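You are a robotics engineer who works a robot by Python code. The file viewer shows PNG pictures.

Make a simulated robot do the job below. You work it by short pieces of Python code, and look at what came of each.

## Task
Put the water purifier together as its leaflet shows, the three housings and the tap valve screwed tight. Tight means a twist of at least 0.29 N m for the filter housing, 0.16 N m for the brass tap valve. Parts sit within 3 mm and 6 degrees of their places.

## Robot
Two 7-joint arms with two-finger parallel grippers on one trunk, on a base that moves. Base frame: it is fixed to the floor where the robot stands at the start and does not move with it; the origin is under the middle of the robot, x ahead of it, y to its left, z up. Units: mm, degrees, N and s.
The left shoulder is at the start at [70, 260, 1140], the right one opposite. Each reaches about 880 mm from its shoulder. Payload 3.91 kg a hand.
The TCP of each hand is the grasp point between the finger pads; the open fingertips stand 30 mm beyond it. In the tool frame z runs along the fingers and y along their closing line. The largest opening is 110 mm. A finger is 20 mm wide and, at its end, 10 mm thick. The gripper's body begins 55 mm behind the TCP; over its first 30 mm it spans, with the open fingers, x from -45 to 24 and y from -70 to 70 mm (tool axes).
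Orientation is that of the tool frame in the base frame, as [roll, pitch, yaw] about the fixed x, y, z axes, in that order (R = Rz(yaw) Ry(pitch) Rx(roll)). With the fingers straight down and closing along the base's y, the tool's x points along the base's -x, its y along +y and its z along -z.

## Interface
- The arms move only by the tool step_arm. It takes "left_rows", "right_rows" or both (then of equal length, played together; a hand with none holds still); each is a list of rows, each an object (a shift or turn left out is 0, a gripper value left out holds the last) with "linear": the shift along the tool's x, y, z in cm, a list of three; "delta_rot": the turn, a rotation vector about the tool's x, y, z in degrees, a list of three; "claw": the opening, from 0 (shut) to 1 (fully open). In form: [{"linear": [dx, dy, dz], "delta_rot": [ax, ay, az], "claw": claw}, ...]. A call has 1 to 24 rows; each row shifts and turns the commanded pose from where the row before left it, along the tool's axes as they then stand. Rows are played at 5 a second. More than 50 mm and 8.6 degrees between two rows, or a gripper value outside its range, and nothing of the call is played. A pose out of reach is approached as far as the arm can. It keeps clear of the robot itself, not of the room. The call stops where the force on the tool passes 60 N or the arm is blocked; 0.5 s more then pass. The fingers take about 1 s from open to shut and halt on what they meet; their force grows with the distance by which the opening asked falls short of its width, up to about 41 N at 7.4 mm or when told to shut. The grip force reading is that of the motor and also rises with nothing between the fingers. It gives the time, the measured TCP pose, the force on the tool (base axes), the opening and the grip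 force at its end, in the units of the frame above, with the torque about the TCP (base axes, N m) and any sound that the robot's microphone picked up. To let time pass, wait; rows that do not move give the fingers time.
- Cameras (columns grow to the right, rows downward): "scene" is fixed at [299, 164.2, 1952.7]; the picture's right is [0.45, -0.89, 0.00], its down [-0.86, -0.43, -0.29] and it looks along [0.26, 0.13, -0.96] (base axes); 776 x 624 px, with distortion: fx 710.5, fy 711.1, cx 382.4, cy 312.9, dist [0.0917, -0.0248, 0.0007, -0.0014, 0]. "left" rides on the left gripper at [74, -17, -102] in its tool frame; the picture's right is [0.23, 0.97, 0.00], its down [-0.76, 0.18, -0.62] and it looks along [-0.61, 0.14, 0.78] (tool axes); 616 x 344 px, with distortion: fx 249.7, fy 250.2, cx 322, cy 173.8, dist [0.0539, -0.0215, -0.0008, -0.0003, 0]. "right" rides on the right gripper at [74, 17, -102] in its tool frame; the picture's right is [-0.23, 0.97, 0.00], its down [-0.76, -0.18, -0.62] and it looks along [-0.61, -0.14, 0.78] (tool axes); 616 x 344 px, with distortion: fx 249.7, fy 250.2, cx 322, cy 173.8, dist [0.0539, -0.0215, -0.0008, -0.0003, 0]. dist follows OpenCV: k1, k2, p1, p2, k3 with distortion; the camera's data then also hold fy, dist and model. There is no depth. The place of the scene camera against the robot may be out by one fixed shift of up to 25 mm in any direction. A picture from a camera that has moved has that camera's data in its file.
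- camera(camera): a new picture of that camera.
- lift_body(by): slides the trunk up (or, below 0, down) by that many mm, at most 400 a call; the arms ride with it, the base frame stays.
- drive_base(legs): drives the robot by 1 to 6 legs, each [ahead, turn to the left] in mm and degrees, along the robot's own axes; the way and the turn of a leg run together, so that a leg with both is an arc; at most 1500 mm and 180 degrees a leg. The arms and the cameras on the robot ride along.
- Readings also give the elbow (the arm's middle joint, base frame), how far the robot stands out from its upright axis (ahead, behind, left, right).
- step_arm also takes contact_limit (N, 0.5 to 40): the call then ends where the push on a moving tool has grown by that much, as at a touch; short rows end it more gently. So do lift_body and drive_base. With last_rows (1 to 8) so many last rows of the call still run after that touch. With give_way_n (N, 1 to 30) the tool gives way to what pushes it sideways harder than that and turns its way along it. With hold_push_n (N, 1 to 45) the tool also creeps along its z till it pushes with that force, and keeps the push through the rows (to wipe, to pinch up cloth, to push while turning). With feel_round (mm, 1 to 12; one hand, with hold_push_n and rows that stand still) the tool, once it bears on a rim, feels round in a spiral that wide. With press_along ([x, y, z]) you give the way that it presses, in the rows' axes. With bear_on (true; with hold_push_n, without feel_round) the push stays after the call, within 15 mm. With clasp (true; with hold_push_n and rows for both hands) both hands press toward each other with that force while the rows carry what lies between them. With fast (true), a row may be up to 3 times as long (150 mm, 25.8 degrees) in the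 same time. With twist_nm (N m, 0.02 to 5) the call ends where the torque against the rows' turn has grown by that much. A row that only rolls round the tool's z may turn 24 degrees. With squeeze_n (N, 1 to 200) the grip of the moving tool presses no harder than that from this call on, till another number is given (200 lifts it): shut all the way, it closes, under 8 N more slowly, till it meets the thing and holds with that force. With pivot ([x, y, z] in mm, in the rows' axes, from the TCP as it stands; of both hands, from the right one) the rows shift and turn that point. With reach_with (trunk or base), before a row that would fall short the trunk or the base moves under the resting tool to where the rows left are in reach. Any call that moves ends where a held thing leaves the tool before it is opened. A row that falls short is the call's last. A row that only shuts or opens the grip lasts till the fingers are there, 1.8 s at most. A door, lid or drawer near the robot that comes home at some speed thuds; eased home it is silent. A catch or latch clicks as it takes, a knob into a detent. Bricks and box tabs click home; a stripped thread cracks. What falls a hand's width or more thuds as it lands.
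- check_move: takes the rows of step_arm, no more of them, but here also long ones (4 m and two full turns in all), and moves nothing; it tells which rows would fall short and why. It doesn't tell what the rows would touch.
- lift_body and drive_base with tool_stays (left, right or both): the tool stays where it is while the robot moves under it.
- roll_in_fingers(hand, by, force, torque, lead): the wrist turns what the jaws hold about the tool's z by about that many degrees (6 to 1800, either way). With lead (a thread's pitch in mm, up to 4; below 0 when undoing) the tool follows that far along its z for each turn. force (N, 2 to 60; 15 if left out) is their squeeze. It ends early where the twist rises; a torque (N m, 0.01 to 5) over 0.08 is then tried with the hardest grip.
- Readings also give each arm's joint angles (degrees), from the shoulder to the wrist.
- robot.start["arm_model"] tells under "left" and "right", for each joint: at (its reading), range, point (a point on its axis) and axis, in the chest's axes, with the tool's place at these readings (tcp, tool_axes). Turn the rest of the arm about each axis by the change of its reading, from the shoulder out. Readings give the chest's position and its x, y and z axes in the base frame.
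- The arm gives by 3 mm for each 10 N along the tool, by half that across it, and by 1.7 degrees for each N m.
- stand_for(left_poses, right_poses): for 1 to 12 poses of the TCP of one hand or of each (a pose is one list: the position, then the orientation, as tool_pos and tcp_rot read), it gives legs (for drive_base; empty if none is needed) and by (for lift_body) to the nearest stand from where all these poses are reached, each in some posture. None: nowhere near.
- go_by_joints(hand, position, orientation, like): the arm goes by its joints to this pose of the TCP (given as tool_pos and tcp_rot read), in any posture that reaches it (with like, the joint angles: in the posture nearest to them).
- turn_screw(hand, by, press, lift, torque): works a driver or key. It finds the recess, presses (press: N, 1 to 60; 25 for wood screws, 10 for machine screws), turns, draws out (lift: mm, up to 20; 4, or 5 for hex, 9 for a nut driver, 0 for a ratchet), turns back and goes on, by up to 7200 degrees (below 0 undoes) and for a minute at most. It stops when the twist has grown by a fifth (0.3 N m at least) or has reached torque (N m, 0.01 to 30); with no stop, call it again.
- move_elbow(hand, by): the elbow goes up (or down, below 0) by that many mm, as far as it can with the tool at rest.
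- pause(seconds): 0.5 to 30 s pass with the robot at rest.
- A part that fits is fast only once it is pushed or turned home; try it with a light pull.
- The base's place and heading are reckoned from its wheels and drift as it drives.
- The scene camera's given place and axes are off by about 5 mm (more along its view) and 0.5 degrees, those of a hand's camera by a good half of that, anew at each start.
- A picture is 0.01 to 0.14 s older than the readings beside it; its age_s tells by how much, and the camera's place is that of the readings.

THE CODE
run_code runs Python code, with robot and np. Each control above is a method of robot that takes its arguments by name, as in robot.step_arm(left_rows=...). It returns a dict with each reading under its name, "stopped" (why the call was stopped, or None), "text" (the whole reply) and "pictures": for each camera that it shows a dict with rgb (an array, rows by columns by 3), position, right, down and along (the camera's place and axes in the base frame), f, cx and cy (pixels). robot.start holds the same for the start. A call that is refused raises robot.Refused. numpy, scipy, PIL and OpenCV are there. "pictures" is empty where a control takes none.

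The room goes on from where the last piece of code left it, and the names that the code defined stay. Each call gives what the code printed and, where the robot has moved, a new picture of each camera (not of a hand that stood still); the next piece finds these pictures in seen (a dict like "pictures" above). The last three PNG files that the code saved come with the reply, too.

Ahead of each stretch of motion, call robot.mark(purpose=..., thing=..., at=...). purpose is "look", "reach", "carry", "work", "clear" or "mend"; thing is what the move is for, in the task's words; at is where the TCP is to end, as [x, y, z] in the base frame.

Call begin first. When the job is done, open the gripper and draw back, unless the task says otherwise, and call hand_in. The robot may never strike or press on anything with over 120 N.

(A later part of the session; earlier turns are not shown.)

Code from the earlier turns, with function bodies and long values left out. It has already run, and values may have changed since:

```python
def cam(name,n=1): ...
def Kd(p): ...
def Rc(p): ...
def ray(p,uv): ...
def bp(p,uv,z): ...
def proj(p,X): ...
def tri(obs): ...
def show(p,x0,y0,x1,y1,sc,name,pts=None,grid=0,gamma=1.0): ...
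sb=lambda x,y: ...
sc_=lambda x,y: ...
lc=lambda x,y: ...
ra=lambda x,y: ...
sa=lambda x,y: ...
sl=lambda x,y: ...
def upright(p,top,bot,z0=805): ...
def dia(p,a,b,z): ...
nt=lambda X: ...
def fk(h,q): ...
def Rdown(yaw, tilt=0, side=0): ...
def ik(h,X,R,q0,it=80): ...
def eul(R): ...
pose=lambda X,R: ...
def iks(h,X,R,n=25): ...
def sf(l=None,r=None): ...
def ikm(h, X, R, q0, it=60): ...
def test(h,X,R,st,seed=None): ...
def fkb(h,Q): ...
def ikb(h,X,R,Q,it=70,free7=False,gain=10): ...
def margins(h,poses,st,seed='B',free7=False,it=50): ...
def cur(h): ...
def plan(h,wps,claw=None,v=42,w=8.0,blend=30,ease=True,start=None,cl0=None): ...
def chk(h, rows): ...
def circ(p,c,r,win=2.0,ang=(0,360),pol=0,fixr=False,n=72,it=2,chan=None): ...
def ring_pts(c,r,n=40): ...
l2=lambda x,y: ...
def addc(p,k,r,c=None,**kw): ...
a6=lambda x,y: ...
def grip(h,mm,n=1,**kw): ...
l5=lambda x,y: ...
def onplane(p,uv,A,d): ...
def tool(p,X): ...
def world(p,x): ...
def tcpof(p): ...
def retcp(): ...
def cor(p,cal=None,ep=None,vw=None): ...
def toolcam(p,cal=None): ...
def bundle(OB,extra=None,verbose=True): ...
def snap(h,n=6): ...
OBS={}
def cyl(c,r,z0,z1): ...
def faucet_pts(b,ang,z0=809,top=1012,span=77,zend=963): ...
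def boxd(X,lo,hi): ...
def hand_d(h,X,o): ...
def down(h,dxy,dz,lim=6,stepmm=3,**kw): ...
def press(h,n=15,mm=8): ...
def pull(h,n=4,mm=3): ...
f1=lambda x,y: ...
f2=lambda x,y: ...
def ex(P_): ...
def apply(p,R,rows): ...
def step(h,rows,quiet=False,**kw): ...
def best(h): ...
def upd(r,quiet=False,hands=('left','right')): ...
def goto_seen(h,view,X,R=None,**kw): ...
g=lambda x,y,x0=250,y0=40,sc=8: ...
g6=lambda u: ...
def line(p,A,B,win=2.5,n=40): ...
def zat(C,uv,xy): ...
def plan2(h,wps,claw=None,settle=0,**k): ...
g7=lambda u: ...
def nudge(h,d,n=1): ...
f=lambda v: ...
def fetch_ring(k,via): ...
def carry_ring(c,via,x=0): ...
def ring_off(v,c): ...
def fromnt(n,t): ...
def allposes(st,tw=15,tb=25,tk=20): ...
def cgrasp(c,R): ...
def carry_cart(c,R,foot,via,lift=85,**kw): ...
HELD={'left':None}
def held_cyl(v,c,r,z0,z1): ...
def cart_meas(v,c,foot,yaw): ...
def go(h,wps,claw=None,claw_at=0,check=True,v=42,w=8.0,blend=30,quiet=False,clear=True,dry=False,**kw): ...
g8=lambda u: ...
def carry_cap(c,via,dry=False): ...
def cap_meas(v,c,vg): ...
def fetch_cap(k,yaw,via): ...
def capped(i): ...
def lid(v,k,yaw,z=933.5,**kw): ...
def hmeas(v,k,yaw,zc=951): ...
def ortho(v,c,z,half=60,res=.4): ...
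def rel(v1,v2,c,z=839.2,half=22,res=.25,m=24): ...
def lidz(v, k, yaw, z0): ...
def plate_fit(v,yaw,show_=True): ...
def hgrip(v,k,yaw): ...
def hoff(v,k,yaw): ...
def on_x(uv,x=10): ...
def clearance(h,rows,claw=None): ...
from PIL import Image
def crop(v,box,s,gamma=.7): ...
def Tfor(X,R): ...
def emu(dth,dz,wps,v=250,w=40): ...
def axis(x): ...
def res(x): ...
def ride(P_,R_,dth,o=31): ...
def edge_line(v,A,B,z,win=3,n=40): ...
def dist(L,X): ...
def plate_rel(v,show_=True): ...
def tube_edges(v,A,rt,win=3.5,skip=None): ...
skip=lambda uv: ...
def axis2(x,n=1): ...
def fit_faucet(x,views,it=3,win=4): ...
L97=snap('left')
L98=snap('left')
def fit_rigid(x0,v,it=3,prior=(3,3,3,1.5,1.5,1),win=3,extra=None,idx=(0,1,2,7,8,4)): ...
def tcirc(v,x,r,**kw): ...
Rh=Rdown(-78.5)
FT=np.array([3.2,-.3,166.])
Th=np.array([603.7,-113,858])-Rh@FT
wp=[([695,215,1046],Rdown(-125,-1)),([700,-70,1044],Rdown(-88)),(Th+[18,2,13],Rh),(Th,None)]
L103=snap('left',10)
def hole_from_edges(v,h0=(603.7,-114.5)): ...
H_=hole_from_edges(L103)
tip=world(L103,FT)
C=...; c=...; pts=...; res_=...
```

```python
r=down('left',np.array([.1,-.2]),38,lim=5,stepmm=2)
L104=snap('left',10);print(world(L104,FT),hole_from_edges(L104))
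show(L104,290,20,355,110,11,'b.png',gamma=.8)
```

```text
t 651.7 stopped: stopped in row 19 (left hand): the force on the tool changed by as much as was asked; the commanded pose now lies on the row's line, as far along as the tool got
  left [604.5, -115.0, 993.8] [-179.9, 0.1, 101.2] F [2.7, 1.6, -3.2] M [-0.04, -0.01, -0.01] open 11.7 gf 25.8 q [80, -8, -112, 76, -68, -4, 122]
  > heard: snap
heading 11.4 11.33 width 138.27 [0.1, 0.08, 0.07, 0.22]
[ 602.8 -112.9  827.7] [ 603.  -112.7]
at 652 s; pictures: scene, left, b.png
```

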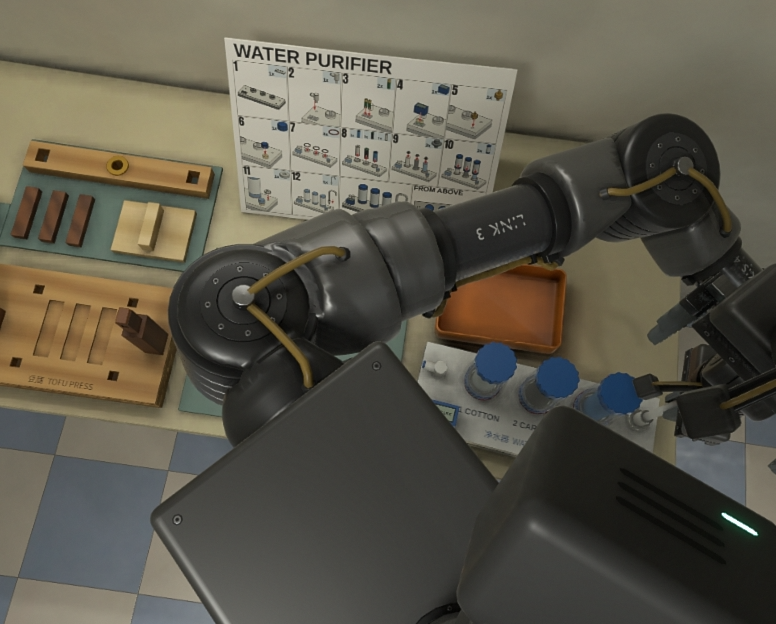

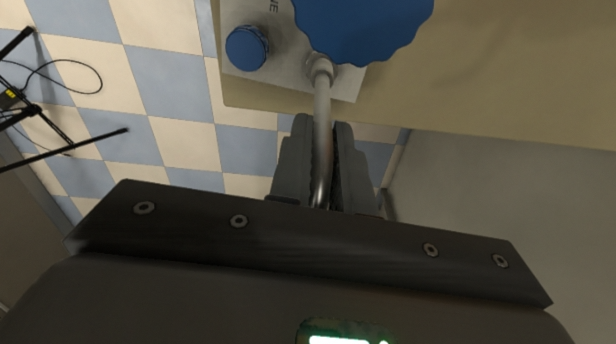

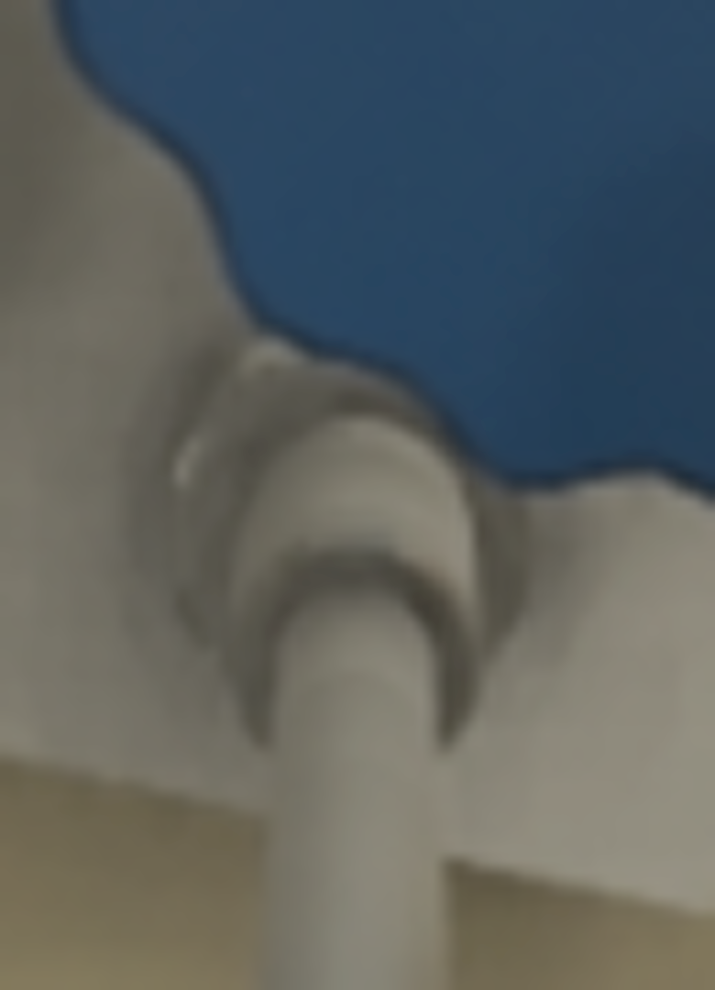

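```python
robot.mark(purpose='work',thing='faucet',at=[604.5,-115,995])
r=pull('left',3,3)
L105=snap('left',10);print(L104['tcp'],L105['tcp'])
W_=Image.new('RGB',(1300,900));W_.paste(crop(L104,(290,30,355,120),10),(0,0));W_.paste(crop(L105,(290,30,355,120),10),(650,0));W_.save('a.png')
```

```text
t 652.7 stopped: stopped in row 3 (left hand): the force on the tool changed by as much as was asked; the commanded pose now lies on the row's line, as far along as the tool got
  left [604.5, -115.0, 993.8] [-179.9, 0.1, 101.2] F [1.8, 2.8, -1.9] M [-0.01, 0.07, 0.07] open 11.7 gf 26.1 q [80, -8, -112, 76, -68, -4, 122]
[ 604.  -115.6  993.7] [ 604.  -115.7  993.7]
at 653 s; pictures: scene, a.png
```

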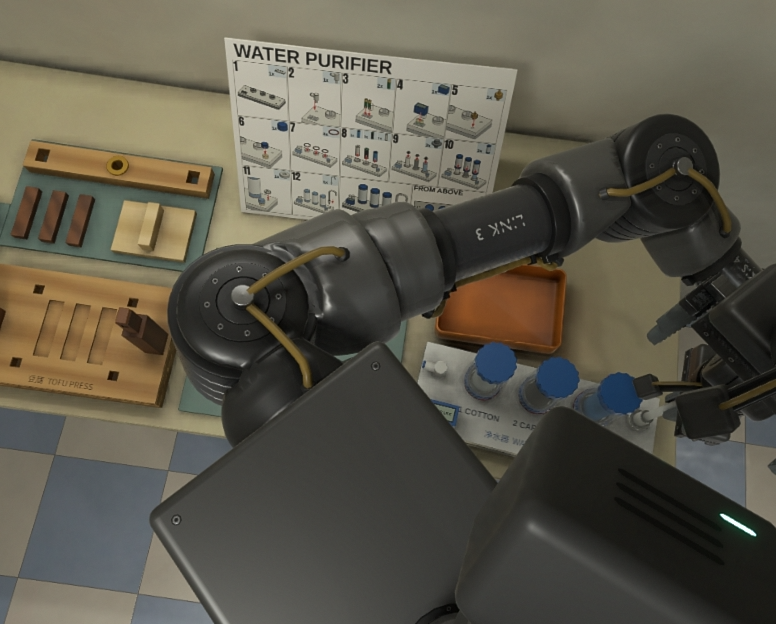

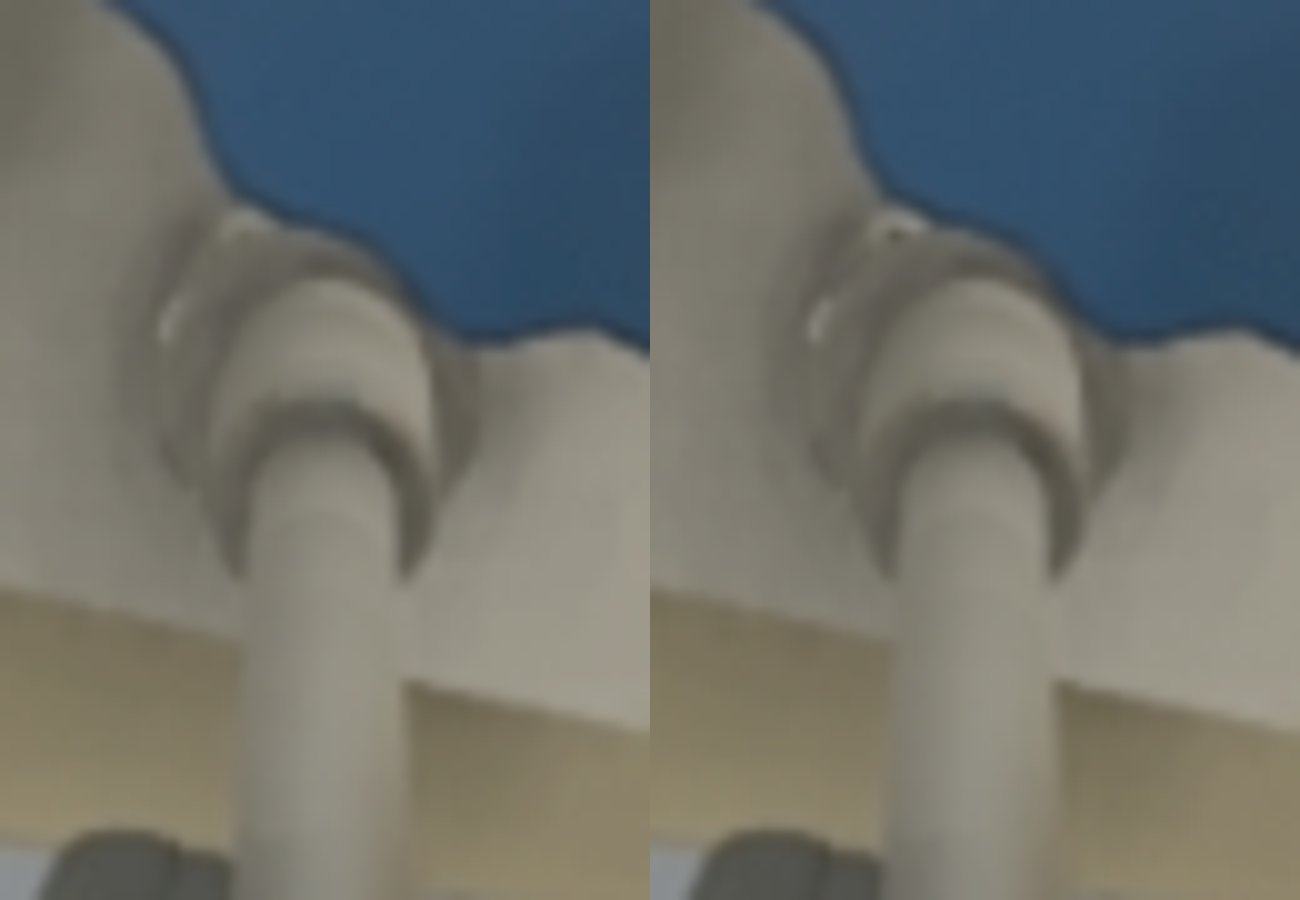

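```python
HELD.pop('left',None)
FXn=np.array([603,-112.7,-78.6,68.2,1012+16,964+16,5.8,0,0]);A=axis2(FXn)
OBS['faucet']=np.array([p_+e for p_ in np.r_[A,[[603,-112.7,z] for z in (850,860,870)]] for e in 6.*np.r_[np.eye(3),-np.eye(3)]])
p,R0=best('left')
end=np.array([765,-40,1065]);Re=Rdown(-150,10)
wp=[(p+[0,0,92],None),([680,-85,1095],Rdown(-110,0)),(end,Re)]
rows=plan2('left',wp,blend=18,v=34)
t=chk('left',rows);print(t);assert t.startswith('every')
robot.mark(purpose='clear',thing='faucet',at=end.tolist())
r=grip('left',50)
r=go('left',wp,blend=18,v=34,claw=110,claw_at=3,clear=8)
L106=snap('left',12);S=snap('scene',12)
show(L106,150,0,550,230,3.2,'a.png',gamma=.8,pts=proj(cor(L106),A));show(S,400,320,740,500,3.8,'b.png',gamma=.8,pts=proj(cor(S),A))
```

```text
every row is in reach
t 653.6 stopped: no
  left [605.1, -116.5, 992.3] [-179.9, 0.1, 101.2] F [-0.8, 0.4, 0.2] M [-0.02, 0.02, -0.01] open 49.7 gf 0.0 q [80, -8, -112, 76, -68, -4, 122]
clearance {'h3': 39, 'faucet': 17}
t 656.6 stopped: no
  left [765.0, -39.8, 1064.6] [-180.0, 10.1, 30.0] F [0.2, 0.5, 0.5] M [0.0, 0.02, 0.01] open 109.6 gf 0.0 q [96, 8, -127, 73, -50, 24, 36]
   landed off [ 0.   0.2 -0.4] [-0.   0.1  0. ]
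at 657 s; pictures: scene, left, a.png, b.png
```

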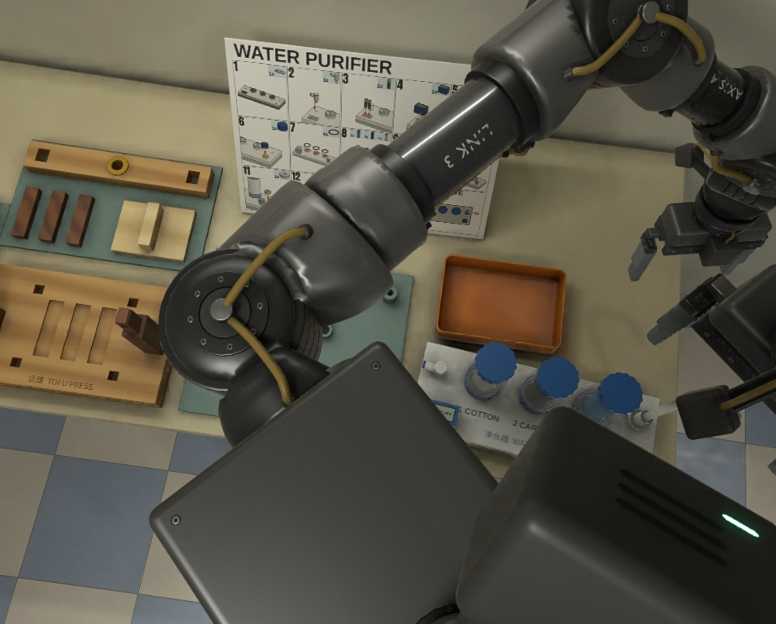

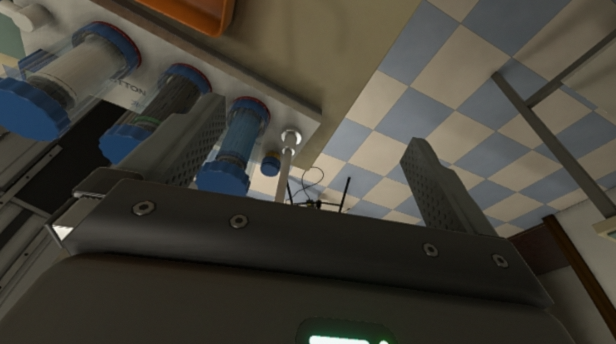

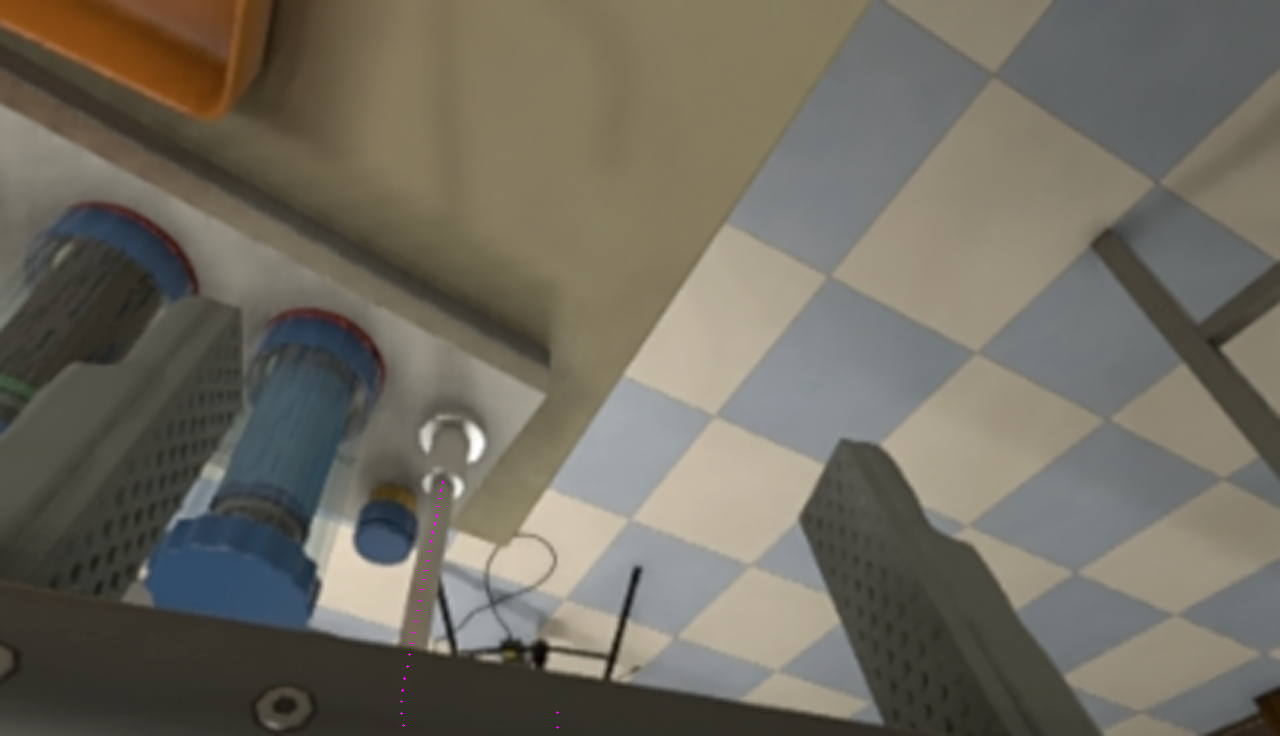

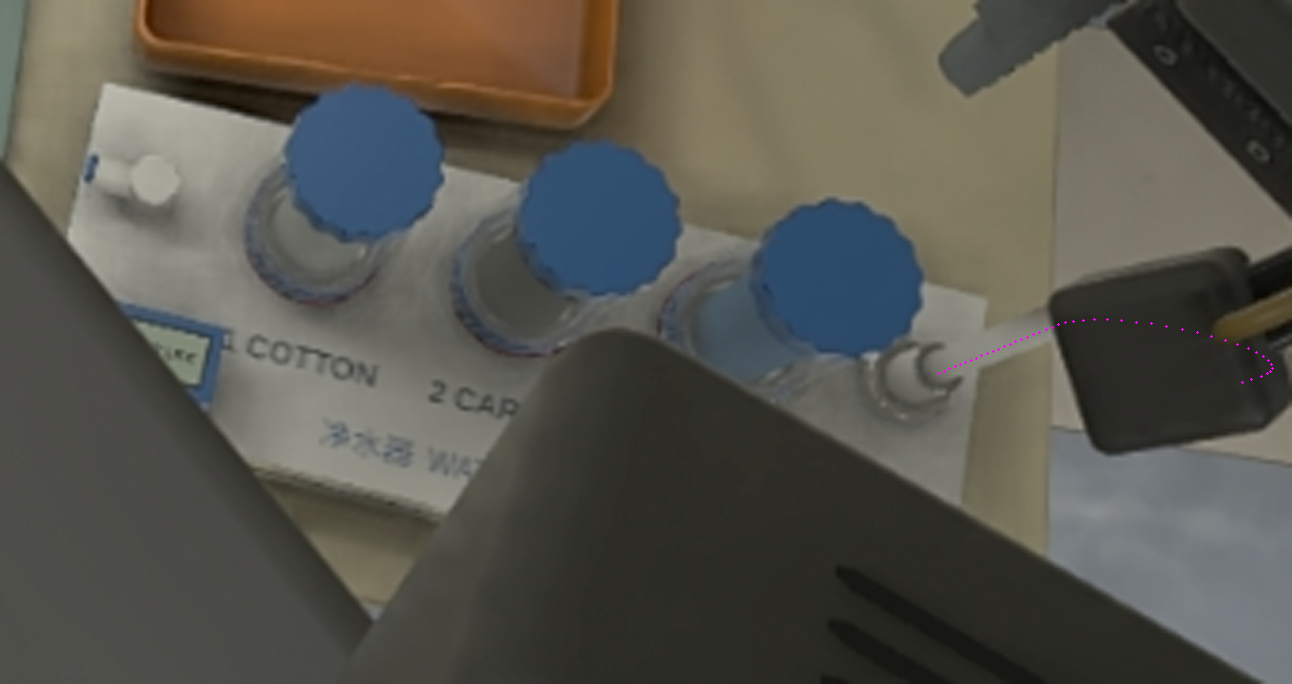

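```python
Rv=snap('right',16)
show(Rv,260,0,420,130,7.5,'a.png',gamma=.75,pts=proj(cor(Rv),A[::3]))
crop(Rv,(260,0,420,130),7,.75).save('c.png')
C=cor(L106);c,rr,res_,pts=circ(C,[603,-112.7,849],15.5,win=3,pol=-1,it=3);print('washer',c,rr,res_,'plate hole',hole_from_edges(L106,(603,-112.7)))
show(L106,268,120,312,168,20,'b.png',gamma=.8,pts=np.r_[proj(C,ring_pts([c[0],c[1],849],9.8,30)),proj(C,ring_pts([c[0],c[1],883],9.5,30))])
```

```text
heading 12.57 14.45 width 136.42 [1.52, 0.04, 0.08, 2.43]
washer [ 603.  -113.9  849. ] 15.766530249463596 0.19542197006317252 plate hole [ 603.3 -114.5]
at 657 s; pictures: a.png, c.png, b.png
```

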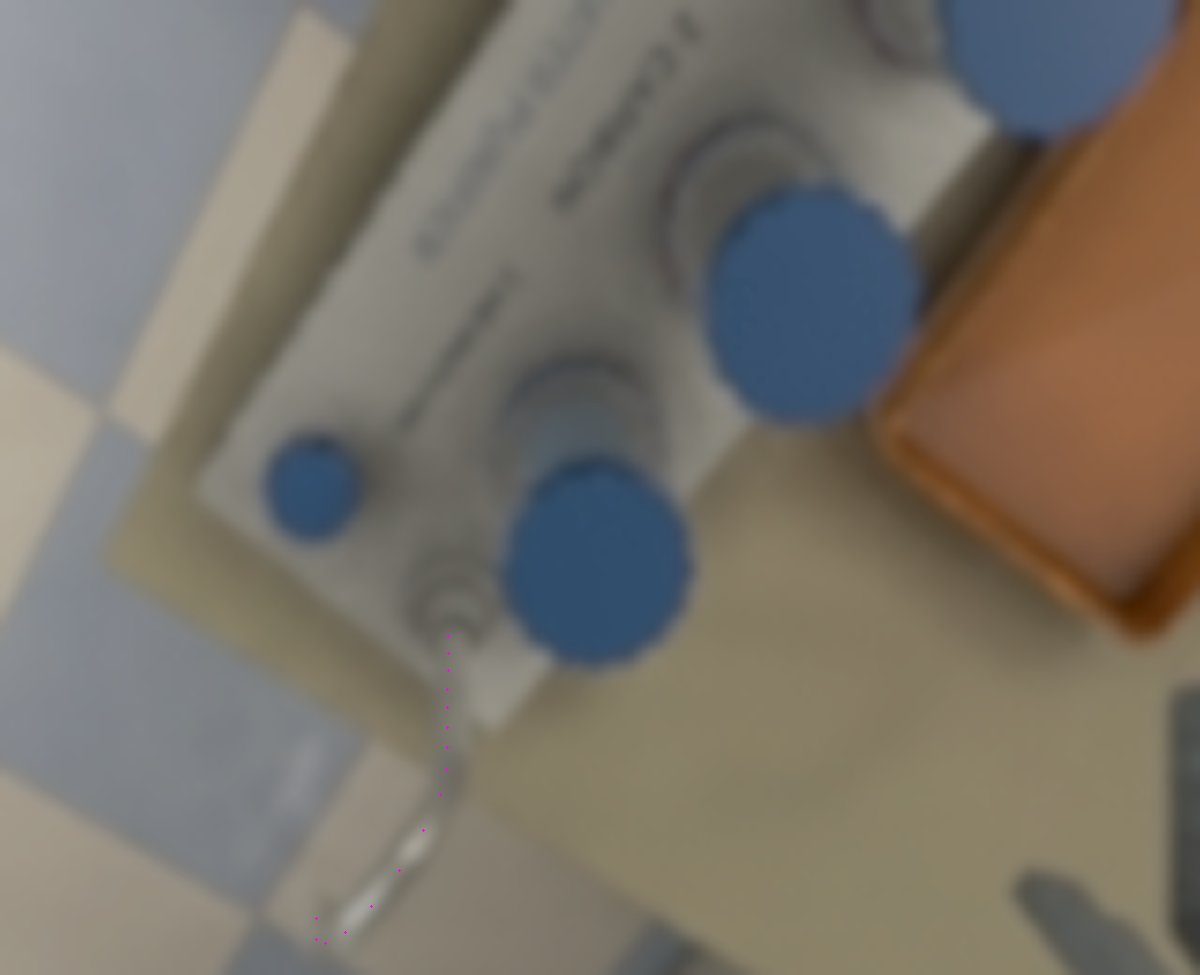

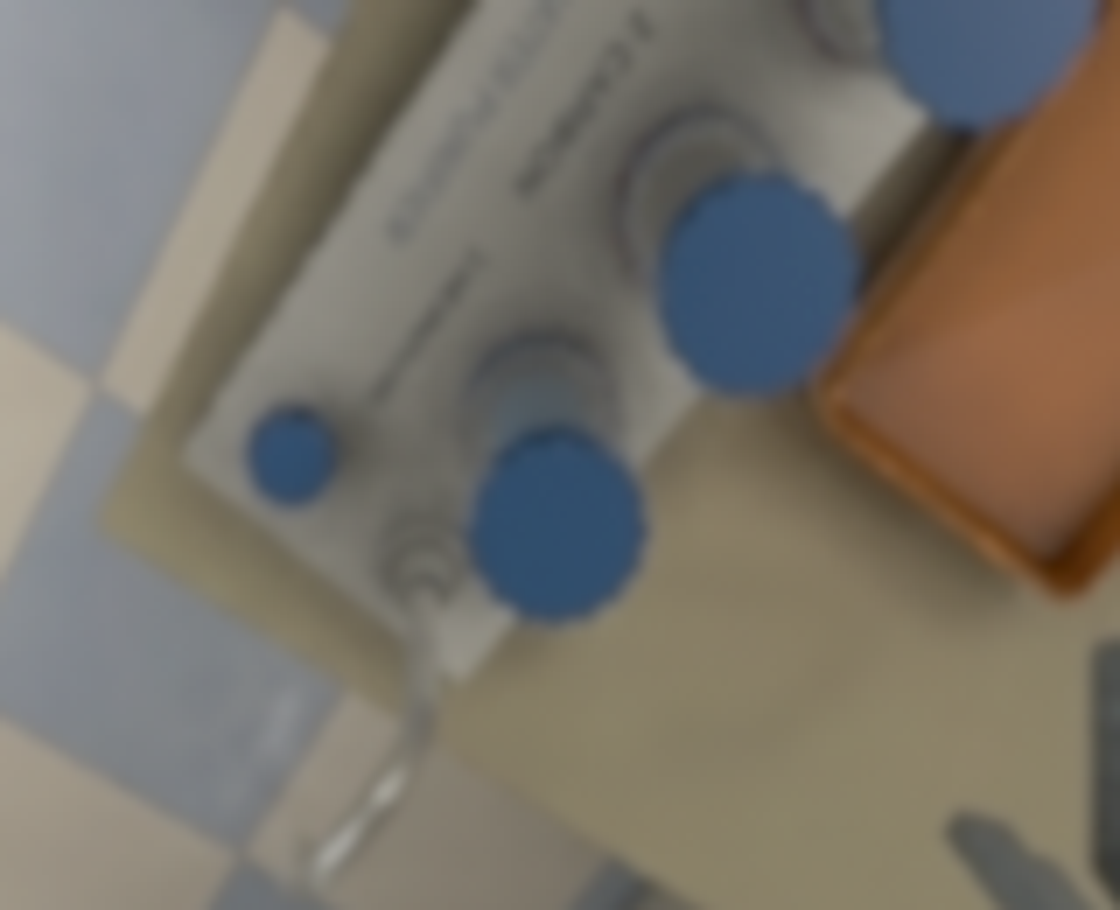

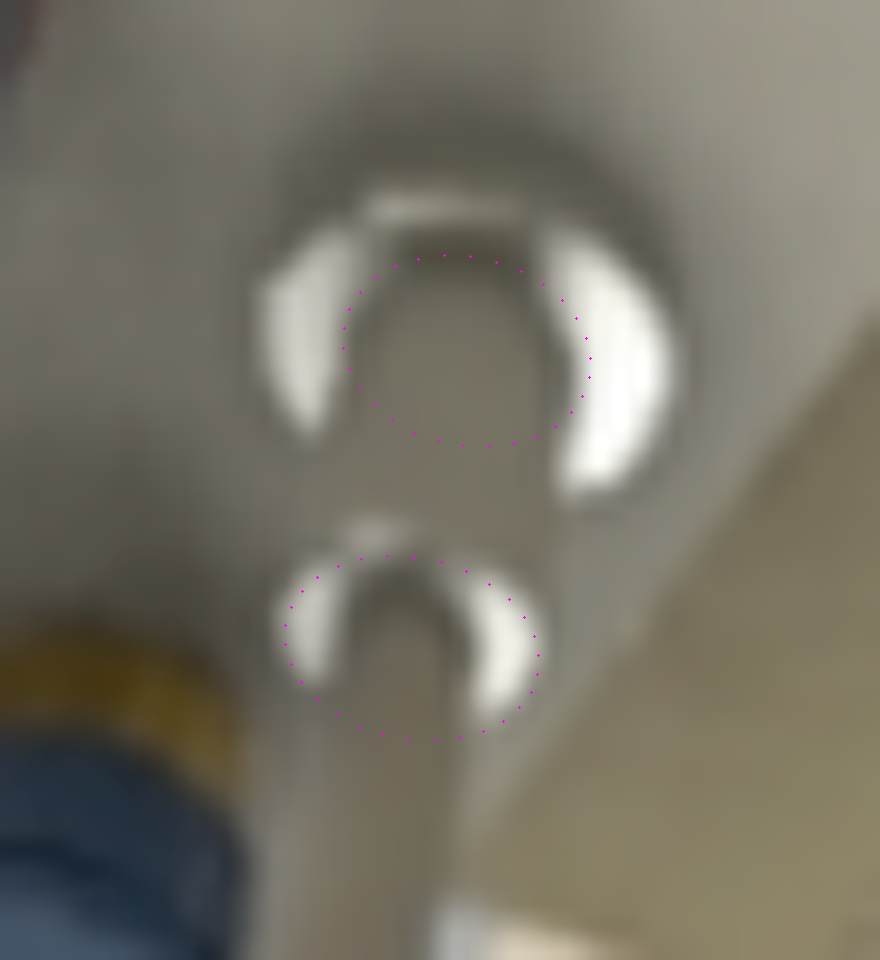

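Request:
hand_in()

```text
Handed in.
```

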